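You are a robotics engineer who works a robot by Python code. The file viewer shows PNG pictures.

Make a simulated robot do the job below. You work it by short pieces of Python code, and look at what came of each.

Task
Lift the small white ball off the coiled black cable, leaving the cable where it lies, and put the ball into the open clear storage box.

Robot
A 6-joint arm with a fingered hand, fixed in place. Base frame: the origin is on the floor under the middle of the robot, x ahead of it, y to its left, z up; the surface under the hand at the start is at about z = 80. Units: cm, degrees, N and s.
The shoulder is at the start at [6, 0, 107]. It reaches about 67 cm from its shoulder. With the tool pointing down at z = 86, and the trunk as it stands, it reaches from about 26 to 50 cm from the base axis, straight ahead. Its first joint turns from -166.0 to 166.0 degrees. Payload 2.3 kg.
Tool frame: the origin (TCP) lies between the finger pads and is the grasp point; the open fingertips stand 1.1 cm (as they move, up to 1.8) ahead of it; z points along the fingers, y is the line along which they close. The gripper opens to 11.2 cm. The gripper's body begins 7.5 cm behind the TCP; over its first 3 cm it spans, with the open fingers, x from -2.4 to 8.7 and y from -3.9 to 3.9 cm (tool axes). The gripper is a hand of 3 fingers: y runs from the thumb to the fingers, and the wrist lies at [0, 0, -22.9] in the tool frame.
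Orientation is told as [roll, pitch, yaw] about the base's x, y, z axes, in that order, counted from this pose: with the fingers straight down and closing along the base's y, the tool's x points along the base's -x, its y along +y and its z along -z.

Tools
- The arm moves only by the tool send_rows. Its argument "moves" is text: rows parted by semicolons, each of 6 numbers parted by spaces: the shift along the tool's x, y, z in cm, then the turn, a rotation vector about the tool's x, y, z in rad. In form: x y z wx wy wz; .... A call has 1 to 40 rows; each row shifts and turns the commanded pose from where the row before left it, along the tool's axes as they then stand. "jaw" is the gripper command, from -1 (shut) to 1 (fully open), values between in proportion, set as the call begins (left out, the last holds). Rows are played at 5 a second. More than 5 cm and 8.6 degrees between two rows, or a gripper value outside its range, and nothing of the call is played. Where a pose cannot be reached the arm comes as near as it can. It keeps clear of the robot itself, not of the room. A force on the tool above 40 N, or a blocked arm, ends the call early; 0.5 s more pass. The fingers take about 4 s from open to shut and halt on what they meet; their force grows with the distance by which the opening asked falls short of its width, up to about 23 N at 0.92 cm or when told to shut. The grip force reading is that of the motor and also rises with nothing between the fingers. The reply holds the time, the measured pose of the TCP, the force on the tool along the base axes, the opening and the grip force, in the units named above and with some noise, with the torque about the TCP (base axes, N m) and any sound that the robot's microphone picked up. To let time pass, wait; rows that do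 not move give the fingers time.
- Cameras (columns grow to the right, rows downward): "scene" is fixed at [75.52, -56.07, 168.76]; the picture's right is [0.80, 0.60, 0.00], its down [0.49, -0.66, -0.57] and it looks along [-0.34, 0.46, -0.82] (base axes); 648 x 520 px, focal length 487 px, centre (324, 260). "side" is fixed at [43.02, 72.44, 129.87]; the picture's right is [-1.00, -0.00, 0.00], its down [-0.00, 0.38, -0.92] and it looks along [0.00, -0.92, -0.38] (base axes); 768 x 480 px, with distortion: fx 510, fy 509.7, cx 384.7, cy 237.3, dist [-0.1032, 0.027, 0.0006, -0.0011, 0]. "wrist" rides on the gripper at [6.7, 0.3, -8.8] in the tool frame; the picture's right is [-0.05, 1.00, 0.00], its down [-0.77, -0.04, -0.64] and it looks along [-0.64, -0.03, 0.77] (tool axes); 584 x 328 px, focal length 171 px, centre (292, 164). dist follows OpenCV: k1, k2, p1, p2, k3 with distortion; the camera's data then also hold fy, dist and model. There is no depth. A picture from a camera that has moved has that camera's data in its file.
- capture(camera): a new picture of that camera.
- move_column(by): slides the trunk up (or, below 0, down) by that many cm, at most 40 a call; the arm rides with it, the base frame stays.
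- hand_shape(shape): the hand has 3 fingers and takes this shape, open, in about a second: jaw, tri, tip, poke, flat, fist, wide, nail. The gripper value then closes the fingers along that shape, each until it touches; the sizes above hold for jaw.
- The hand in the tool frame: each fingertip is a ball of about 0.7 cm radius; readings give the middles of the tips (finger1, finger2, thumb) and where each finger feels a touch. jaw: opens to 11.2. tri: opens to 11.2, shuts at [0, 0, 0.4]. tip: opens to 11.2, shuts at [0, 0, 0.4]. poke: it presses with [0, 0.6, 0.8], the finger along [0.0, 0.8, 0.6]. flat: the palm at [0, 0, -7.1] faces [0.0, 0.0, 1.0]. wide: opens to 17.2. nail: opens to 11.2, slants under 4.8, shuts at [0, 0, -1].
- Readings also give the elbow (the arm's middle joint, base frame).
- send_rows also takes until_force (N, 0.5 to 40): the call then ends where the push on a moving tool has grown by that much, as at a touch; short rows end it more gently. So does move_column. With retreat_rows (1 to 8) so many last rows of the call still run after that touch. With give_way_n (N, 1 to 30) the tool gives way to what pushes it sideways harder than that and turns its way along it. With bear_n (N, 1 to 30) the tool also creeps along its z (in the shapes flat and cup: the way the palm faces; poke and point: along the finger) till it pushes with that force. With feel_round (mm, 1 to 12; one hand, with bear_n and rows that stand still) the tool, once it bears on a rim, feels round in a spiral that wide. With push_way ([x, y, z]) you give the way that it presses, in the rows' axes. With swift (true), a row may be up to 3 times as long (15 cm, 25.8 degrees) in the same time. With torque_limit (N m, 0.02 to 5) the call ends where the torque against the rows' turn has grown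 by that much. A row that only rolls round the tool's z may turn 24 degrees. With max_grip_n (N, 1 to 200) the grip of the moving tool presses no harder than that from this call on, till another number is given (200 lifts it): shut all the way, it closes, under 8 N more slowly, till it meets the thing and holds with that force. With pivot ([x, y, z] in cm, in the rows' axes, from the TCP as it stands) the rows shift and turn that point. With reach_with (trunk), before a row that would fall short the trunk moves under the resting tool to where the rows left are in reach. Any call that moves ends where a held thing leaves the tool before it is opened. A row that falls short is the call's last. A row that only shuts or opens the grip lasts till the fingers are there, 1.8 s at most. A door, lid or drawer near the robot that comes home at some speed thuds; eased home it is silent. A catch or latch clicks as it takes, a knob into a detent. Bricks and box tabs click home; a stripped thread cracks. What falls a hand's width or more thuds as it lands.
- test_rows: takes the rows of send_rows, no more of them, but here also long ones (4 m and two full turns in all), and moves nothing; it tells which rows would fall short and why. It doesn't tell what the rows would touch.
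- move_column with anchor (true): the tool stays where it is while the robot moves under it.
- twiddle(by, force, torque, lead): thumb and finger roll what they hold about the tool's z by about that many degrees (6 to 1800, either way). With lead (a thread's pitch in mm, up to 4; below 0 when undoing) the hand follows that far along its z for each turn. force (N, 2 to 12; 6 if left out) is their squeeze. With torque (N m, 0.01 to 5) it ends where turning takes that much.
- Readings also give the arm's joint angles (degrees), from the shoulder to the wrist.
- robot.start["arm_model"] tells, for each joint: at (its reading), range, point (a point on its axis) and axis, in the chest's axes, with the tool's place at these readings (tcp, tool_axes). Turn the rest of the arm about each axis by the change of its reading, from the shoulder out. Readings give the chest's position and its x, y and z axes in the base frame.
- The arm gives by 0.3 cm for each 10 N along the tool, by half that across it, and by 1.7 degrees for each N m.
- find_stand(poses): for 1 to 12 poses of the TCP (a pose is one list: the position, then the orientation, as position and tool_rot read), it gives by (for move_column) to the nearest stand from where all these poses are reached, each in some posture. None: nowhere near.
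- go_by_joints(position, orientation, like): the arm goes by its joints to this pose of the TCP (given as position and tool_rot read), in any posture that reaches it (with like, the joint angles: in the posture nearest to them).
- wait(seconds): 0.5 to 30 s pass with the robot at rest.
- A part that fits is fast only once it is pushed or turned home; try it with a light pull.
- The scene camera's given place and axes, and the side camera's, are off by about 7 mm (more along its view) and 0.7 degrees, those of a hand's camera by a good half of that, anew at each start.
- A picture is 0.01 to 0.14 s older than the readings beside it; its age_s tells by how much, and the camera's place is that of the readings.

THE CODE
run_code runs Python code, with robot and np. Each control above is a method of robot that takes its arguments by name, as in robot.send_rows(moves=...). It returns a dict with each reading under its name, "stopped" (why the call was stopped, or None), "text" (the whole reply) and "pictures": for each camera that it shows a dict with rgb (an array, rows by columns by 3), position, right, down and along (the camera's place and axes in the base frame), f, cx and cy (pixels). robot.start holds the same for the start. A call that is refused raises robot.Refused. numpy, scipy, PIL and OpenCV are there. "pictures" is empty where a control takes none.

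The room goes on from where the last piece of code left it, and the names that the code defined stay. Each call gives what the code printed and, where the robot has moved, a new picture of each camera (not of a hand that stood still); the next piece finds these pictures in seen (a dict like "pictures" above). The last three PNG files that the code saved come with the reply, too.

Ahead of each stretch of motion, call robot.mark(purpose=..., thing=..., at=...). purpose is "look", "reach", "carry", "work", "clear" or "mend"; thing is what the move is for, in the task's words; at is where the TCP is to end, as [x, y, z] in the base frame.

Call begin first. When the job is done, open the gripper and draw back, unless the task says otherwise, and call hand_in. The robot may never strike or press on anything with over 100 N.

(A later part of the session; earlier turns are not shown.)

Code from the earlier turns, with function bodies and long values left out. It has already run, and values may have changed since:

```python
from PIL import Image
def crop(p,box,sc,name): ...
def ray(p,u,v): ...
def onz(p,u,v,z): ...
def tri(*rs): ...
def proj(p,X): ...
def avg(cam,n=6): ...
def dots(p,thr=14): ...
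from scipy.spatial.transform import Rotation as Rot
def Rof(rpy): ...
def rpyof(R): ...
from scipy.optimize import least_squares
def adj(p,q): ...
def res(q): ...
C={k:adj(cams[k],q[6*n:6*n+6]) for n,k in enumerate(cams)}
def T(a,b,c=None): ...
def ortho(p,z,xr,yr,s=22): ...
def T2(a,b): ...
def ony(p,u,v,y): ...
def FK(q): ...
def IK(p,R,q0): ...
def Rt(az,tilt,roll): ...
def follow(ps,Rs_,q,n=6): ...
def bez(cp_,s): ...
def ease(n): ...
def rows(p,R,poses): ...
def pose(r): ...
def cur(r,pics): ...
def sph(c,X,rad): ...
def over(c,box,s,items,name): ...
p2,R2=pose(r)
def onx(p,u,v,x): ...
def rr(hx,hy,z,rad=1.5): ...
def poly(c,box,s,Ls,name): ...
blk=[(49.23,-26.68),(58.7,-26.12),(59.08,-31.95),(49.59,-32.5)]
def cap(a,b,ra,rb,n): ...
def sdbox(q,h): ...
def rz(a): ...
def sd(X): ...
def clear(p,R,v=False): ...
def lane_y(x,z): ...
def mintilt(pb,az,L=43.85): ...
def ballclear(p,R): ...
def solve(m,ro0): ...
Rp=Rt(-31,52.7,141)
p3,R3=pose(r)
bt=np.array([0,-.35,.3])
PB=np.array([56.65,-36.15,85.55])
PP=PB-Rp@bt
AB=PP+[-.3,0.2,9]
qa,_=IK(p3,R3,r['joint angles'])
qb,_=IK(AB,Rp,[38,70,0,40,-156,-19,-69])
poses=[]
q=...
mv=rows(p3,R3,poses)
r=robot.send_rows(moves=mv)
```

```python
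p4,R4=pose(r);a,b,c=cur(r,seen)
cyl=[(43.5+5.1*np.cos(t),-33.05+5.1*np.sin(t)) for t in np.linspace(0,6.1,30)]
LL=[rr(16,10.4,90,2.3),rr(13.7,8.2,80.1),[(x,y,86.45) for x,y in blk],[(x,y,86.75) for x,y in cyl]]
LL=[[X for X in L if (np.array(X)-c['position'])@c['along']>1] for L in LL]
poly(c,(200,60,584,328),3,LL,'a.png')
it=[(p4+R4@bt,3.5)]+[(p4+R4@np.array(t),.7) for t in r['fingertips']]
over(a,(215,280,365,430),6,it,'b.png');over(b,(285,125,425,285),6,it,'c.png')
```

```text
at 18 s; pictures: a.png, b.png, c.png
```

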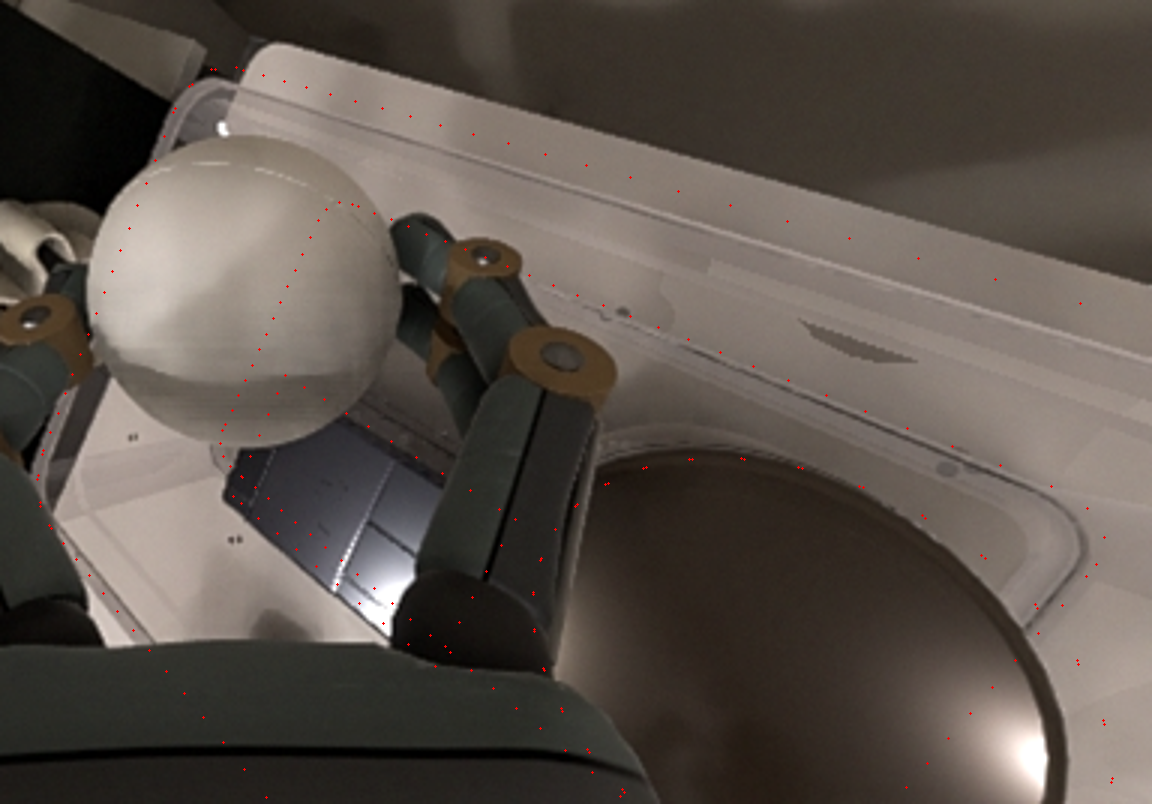

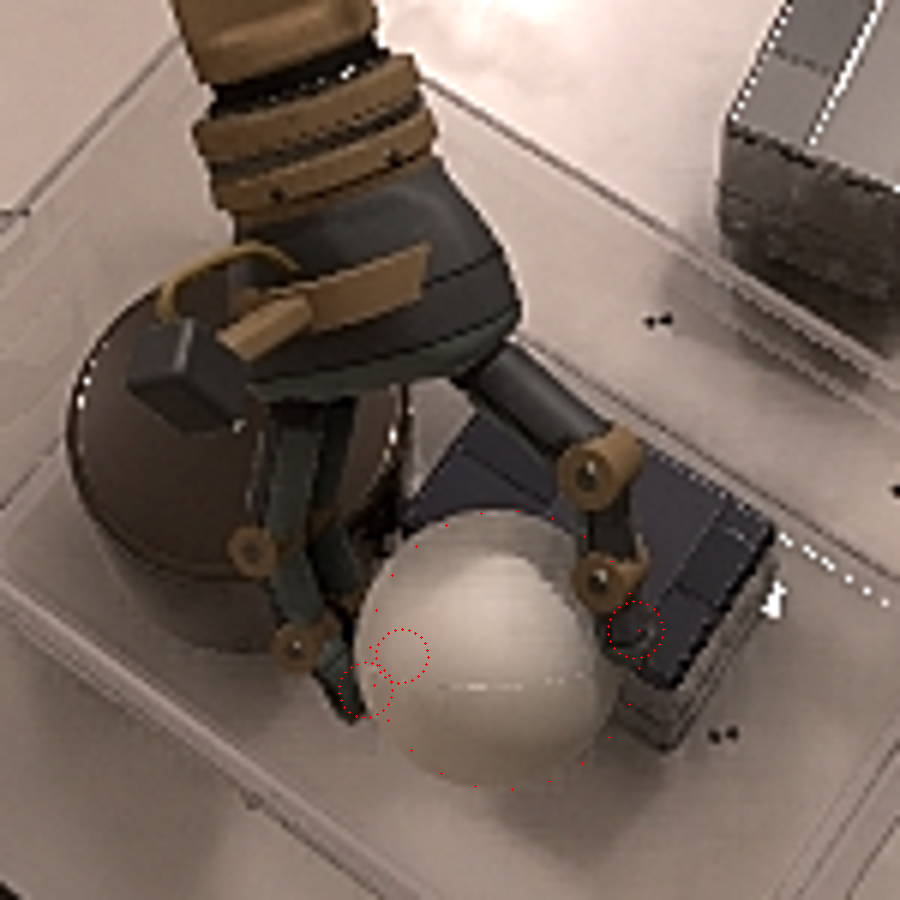

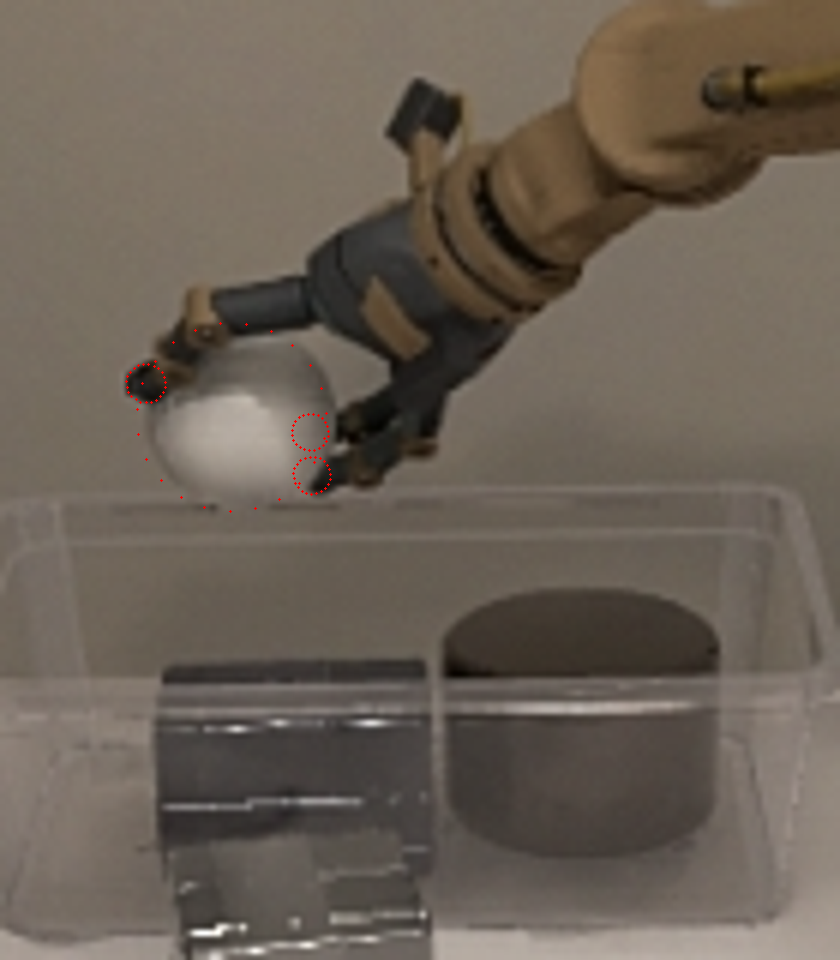

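```python
PT=PP+[.25,.25,0.0]
mv=rows(p4,R4,[(p4+(PT-p4)*s,R4) for s in ease(10)])
t=robot.test_rows(moves=mv)['text'];print(t)
if 'every row' in t:
    robot.mark(purpose='carry',thing='small white ball',at=PT.round(2).tolist())
    r=robot.send_rows(moves=mv,until_force=3);print(r['text'],PT)
```

```text
max step [1.18 0.  ]
every row is in reach
fingertips at the last pose, as now bent (base frame): [[54.0, -38.6, 84.0], [53.9, -37.1, 82.8], [59.6, -34.1, 87.3]]
time: 22.4
position: [56.13, -36.01, 85.52]
tool_rot: [-39.4, 38.3, 95.8]
force: [0.2, 0.1, -0.8]
wrist_torque: [0.03, 0.04, -0.04]
width: 6.23
grip_force: 8.4
shape: jaw
fingertips: [[0.99, 3.58, 0.51], [-0.98, 3.57, 0.49], [-0.04, -4.24, 0.31]]
touch: [[0.94, 3.19, 0.36], [-0.89, 3.21, 0.33], [0.01, -3.64, 0.39]]
joint angles: [37.5, 88.3, 0.0, 24.2, -156.4, -18.2, -68.8]
elbow: [24.08, -13.95, 104.72]
joints allow a turn about the tool's z of: [240.0, -110.0]
trunk travel left (down, up): [-42.5, 16.5]
chest position: [-0.01, 0.08, 106.9]
chest axes: [[1.0, 0.0, 0.0], [0.0, 1.0, -0.0002], [0.0, 0.0002, 1.0]] [ 56.44 -35.94  85.56]
at 22 s; pictures: scene, wrist, side
```

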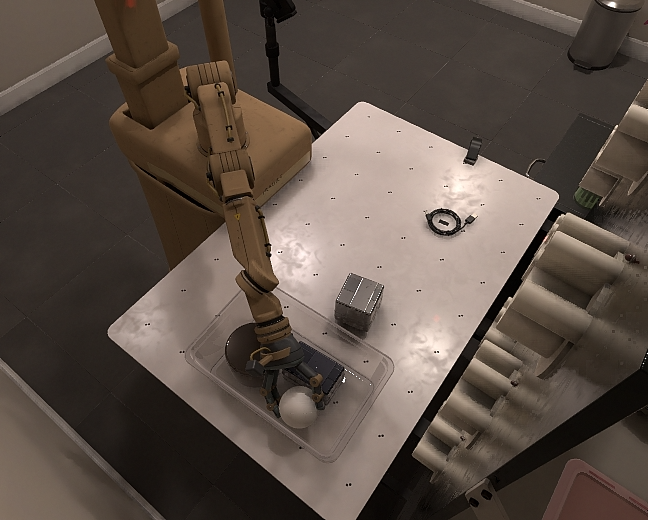

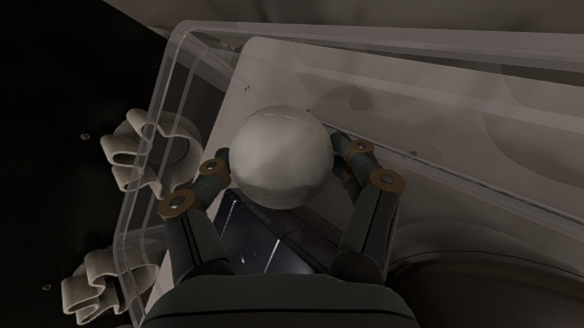

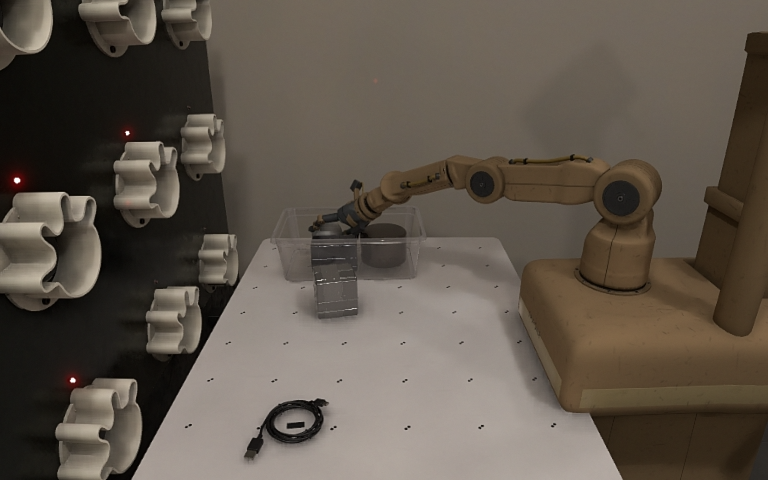

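```python
p5,R5=pose(r);pics={k:avg(k,4) for k in ['scene','side','wrist']};a,b,c=cur(r,pics)
def pair(x,y,box,s,name):
    ims=[np.array(Image.fromarray(np.clip(p['rgb']*1.5,0,255).astype(np.uint8)).crop(box).resize(((box[2]-box[0])*s,(box[3]-box[1])*s),Image.BICUBIC)) for p in (x,y)]
    Image.fromarray(np.vstack(ims)).save(name)
pair(C['si'],b,(290,195,430,285),7,'a.png');pair(C['sc'],a,(200,310,370,440),5,'b.png')
Image.fromarray(np.clip(c['rgb']*2.,0,255).astype(np.uint8)).resize((1168,656),Image.BICUBIC).save('c.png')
print(r['stopped'],clear(p5,R5,1))
```

```text
None {'block': (0.71, 'f-1 prox'), 'cyl': (0.13, 'f-1 prox'), 'wall': (0.46, 'f1 tip'), 'floor': (1.47, 'f-1 tip')}
at 22 s; pictures: a.png, b.png, c.png
```

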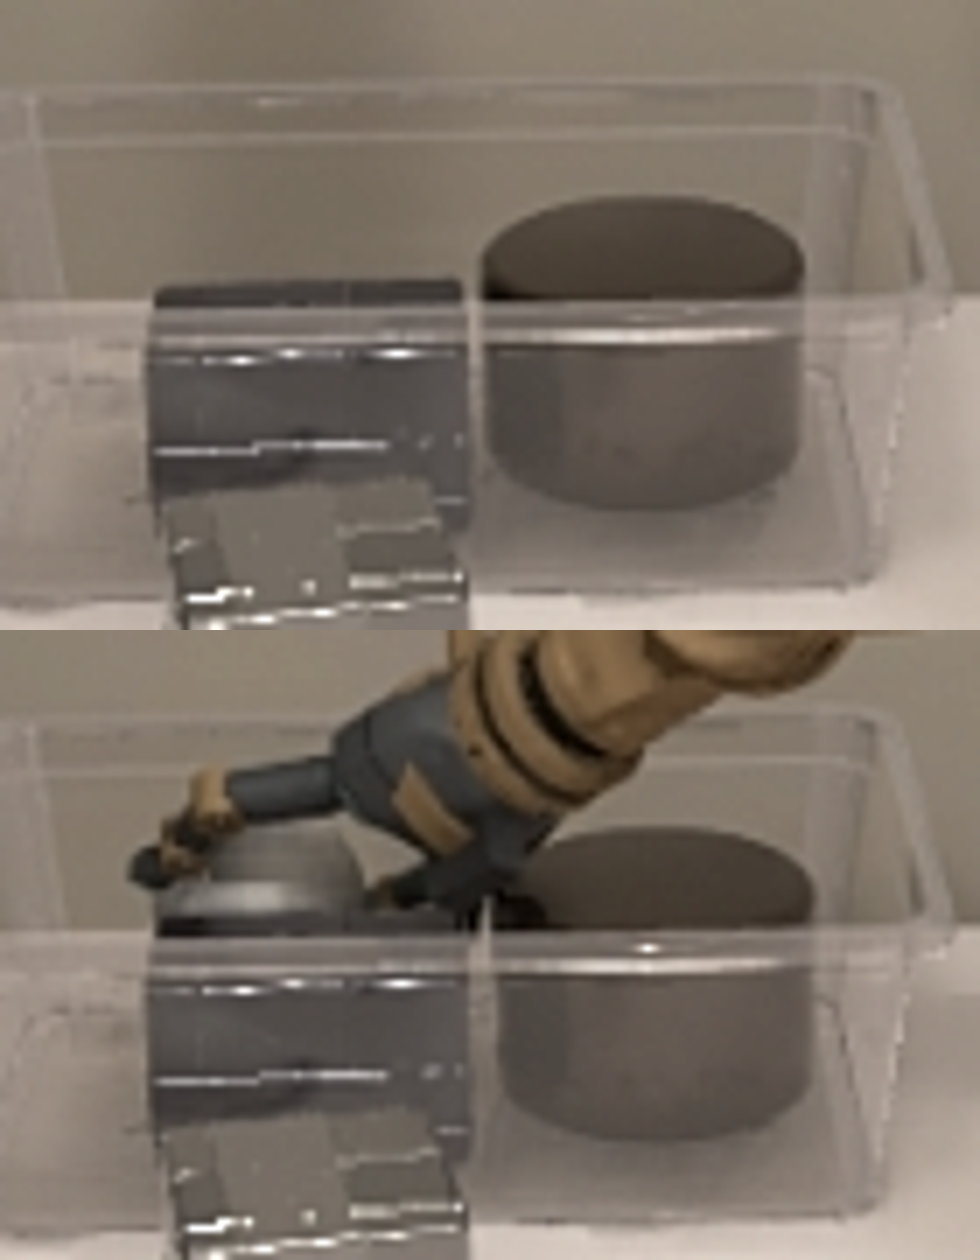

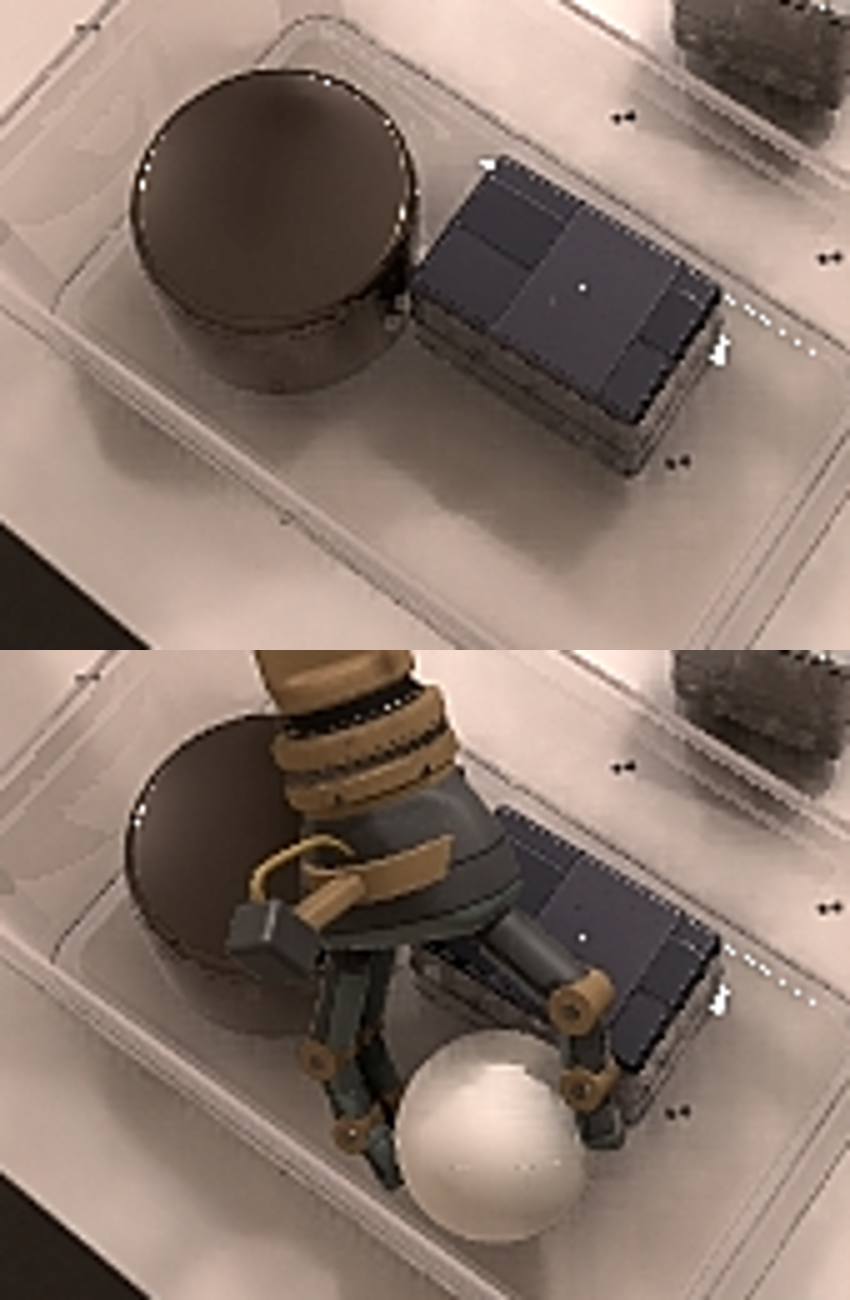

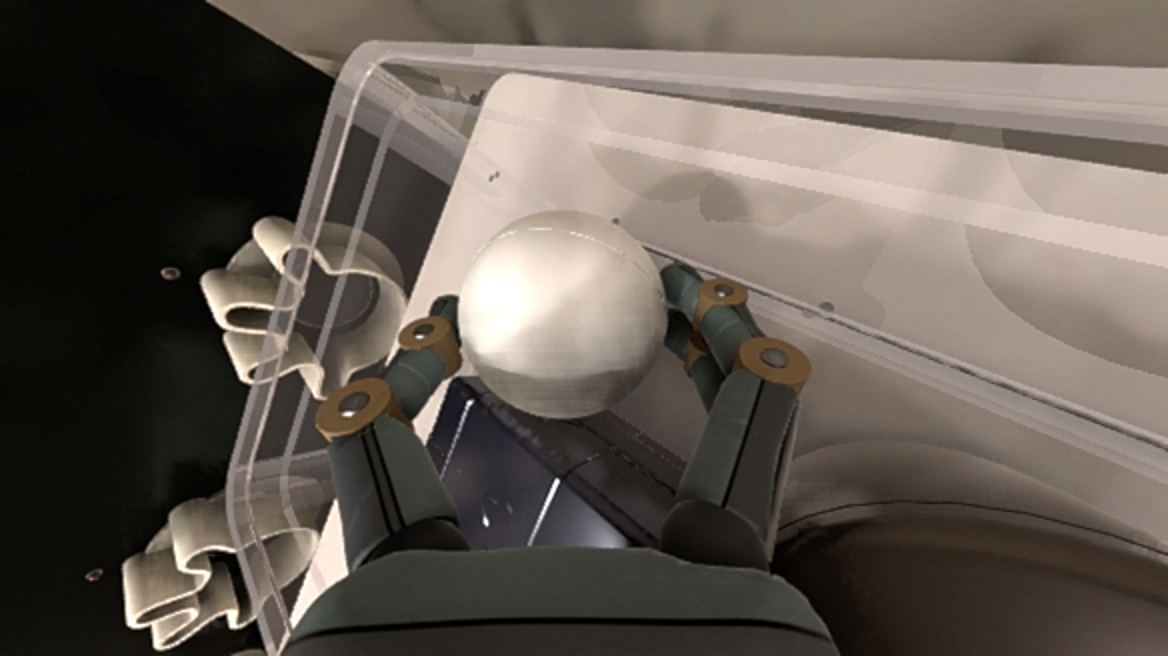

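```python
robot.mark(purpose='clear',thing='small white ball',at=p5.round(2).tolist())
r=robot.send_rows(moves='0 0 0 0 0 0',jaw=0.4);print(r['text'])
```

```text
time: 23.9
position: [56.16, -36.02, 85.55]
tool_rot: [-39.7, 38.3, 95.8]
force: [1.0, -0.3, 0.1]
mean force: [0.61, 0.07, -0.33]
wrist_torque: [-0.02, 0.0, 0.05]
width: 8.07
grip_force: 0.0
shape: jaw
fingertips: [[0.99, 4.45, 0.55], [-1.0, 5.0, 0.43], [-0.03, -4.69, 0.28]]
touch: [-, [-1.28, 3.73, -7.42], -]
joint angles: [37.5, 88.4, 0.0, 24.1, -156.2, -18.1, -69.0]
elbow: [24.08, -13.95, 104.72]
joints allow a turn about the tool's z of: [240.0, -110.0]
trunk travel left (down, up): [-42.5, 16.5]
chest position: [-0.01, 0.08, 106.91]
chest axes: [[1.0, 0.0, 0.0], [0.0, 1.0, -0.0001], [0.0, 0.0001, 1.0]]
at 24 s; pictures: scene, wrist, side
```

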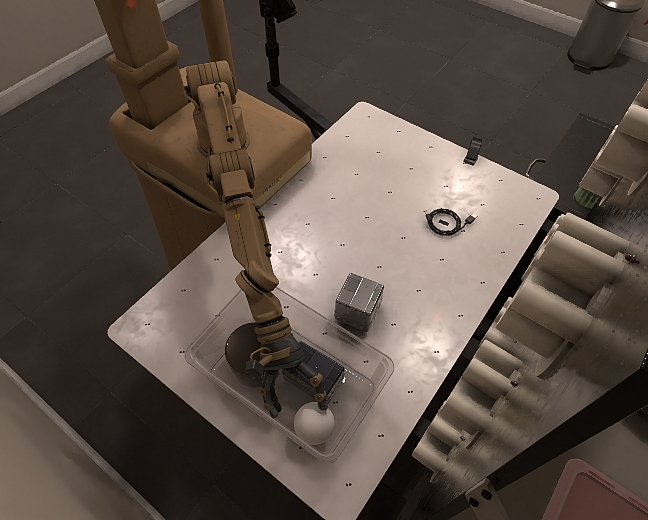

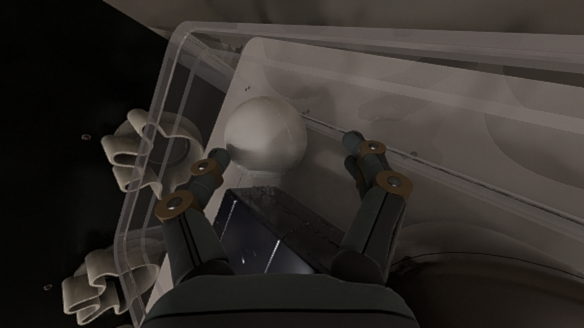

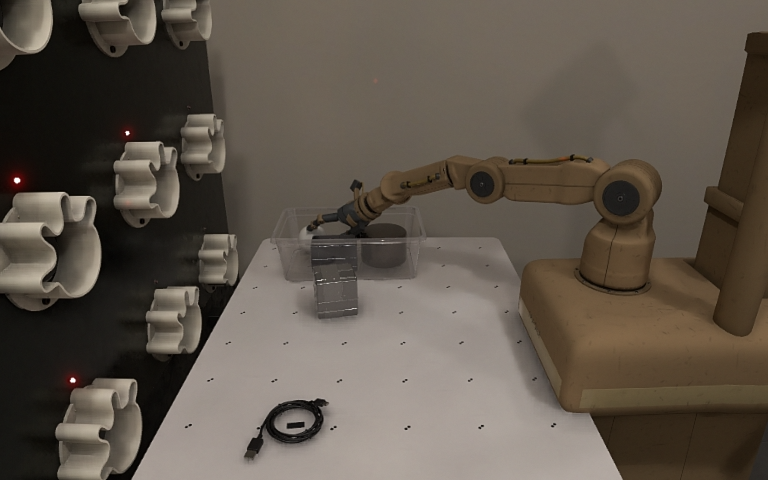

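```python
p6,R6=pose(r);U=p6+[0,.3,9];E=U+[-4,2.5,10]
m1=rows(p6,R6,[(p6+(U-p6)*s,R6) for s in ease(7)]);m2=rows(U,R6,[(bez([U,U+[0,0,4],E],s),R6) for s in ease(7)])
q=r['joint angles']
for p in (U,E): q,e=IK(p,R6,q);print(q.round(0))
t=robot.test_rows(moves=m1+'; '+m2)['text'];print(t)
if 'every row' in t:
    robot.mark(purpose='clear',thing='small white ball',at=E.round(2).tolist())
    r=robot.send_rows(moves=m1)
    if not r['stopped']: r=robot.send_rows(moves=m2,jaw=1)
    print(r['text'])
```

```text
max step [1.64 0.  ]
max step [2.27 0.  ]
[  37.   69.    0.   40. -158.  -22.  -65.]
[  38.   42.    0.   65. -158.  -24.  -65.]
every row is in reach
fingertips at the last pose, as now bent (base frame): [[49.4, -36.3, 102.5], [49.3, -34.7, 101.3], [56.0, -31.0, 106.6]]
time: 30.5
position: [52.41, -32.96, 104.64]
tool_rot: [-39.7, 38.4, 95.7]
force: [0.9, 0.2, -0.2]
wrist_torque: [0.04, 0.01, -0.04]
width: 11.2
grip_force: 0.0
shape: jaw
fingertips: [[1.01, 6.18, 0.48], [-1.07, 6.33, 0.53], [0.03, -6.37, 0.4]]
joint angles: [37.5, 42.5, 0.0, 64.8, -159.3, -23.8, -62.7]
elbow: [19.94, -10.85, 121.91]
joints allow a turn about the tool's z of: [230.0, -110.0]
trunk travel left (down, up): [-42.5, 16.5]
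chest position: [-0.04, 0.09, 106.91]
chest axes: [[1.0, 0.0, 0.0003], [0.0, 1.0, -0.0003], [-0.0003, 0.0003, 1.0]]
at 30 s; pictures: scene, wrist, side
```

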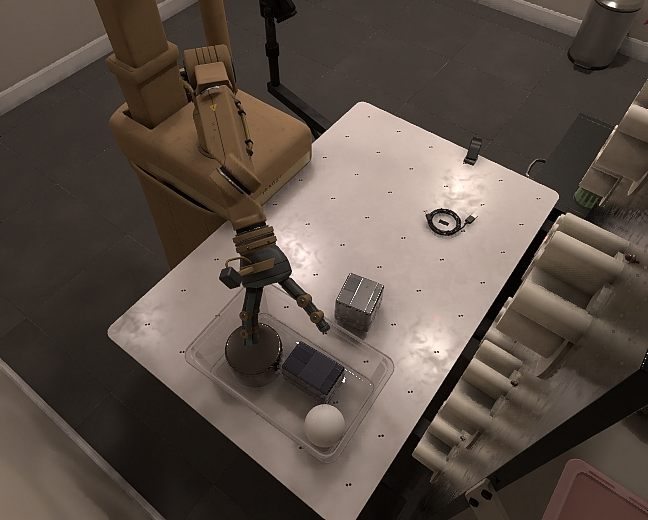

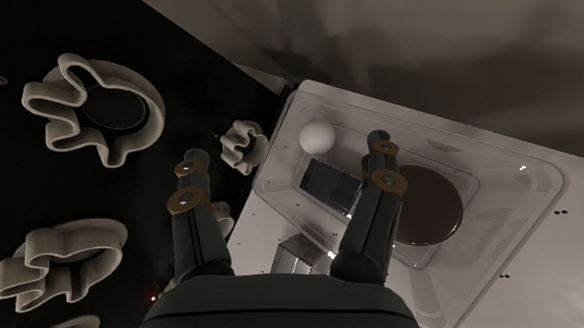

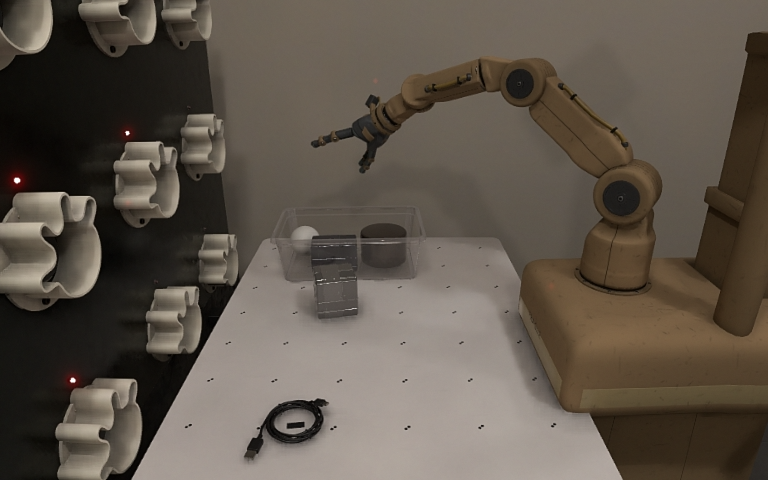

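```python
a0,b0,c0=cur(r,seen)
import time;time.sleep(2)
a,b,c=cur(r,{k:avg(k,3) for k in ['scene','side','wrist']})
print(tri(ray(a,324.5,426),ray(b,305,240),ray(c,317,137)))
pair(a0,a,(280,385,380,465),6,'a.png');pair(C['si'],b,(230,370,350,470),5,'b.png');pair(C['sc'],a,(175,265,405,470),3,'c.png')
```

```text
(array([ 61.59, -35.6 ,  84.03]), [0.21, 0.09, 0.25])
at 30 s; pictures: a.png, b.png, c.png
```

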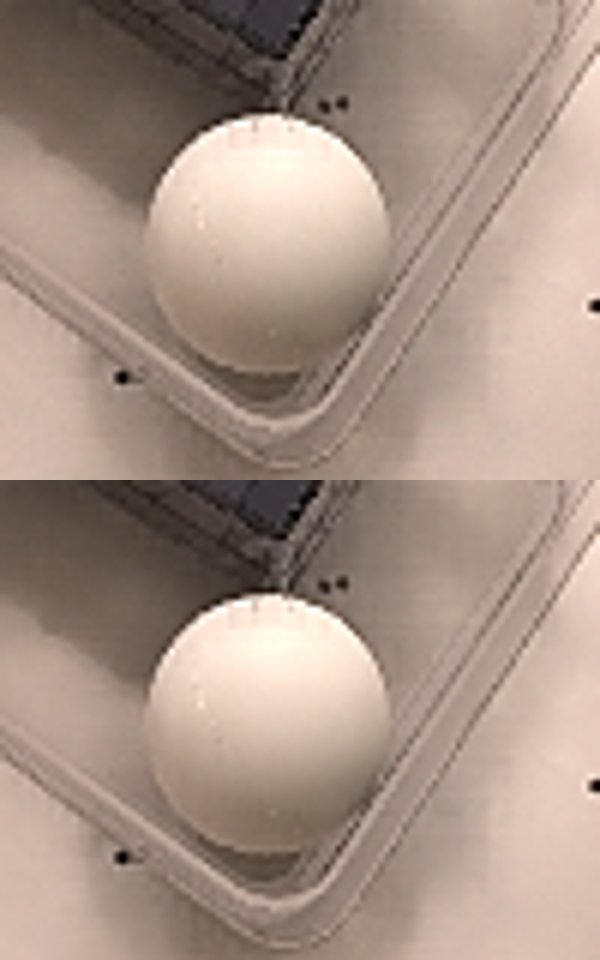

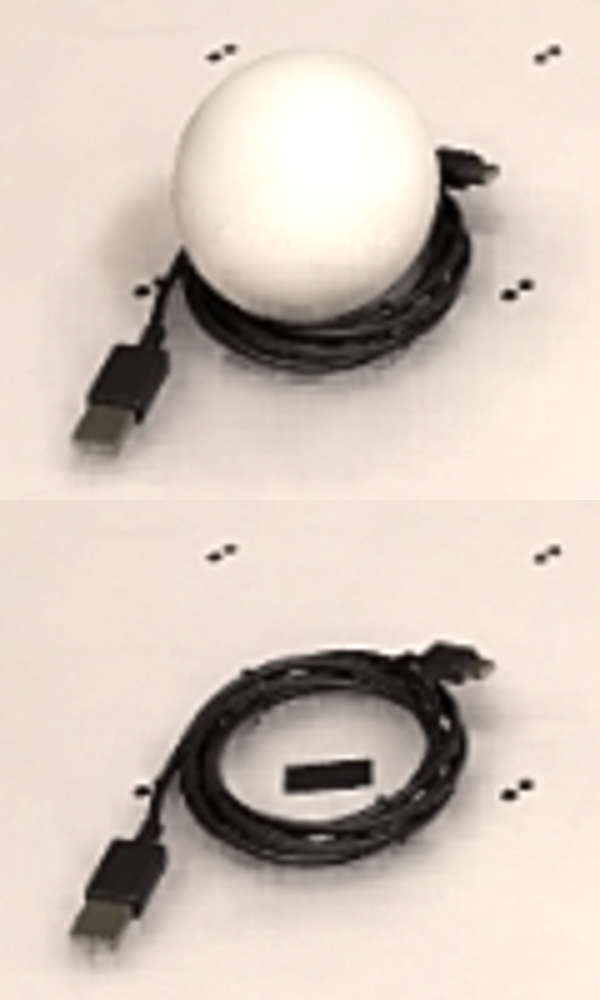

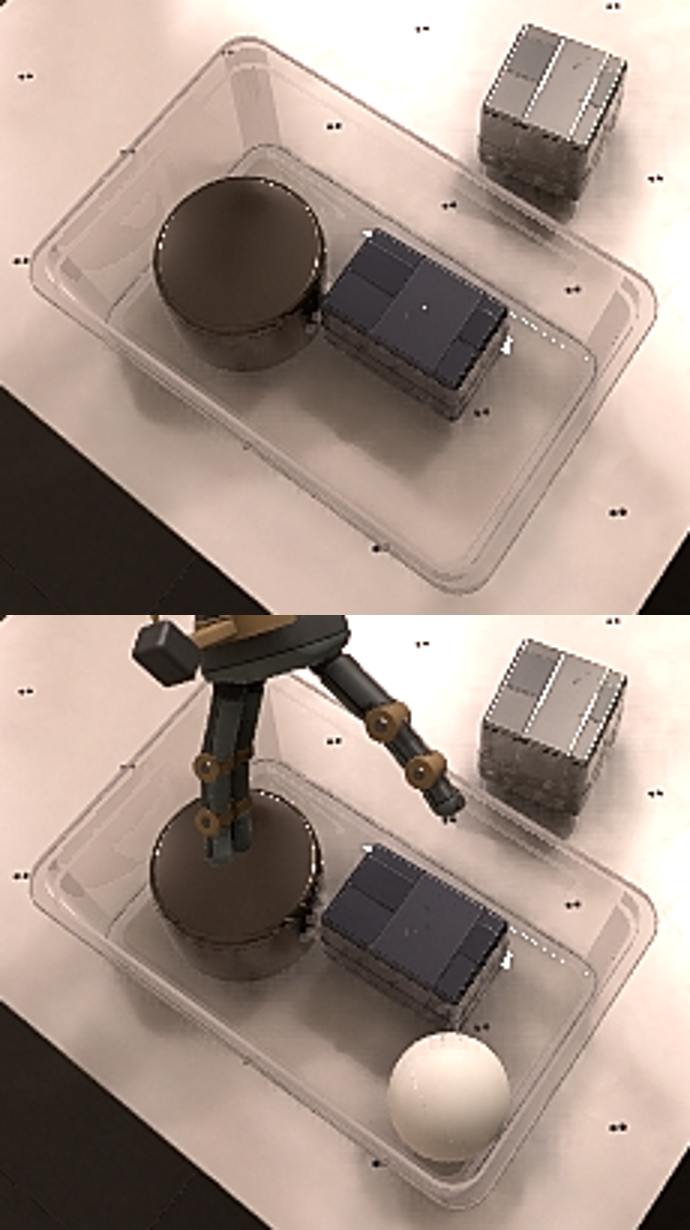

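Request:
hand_in()

```text
Handed in.
```

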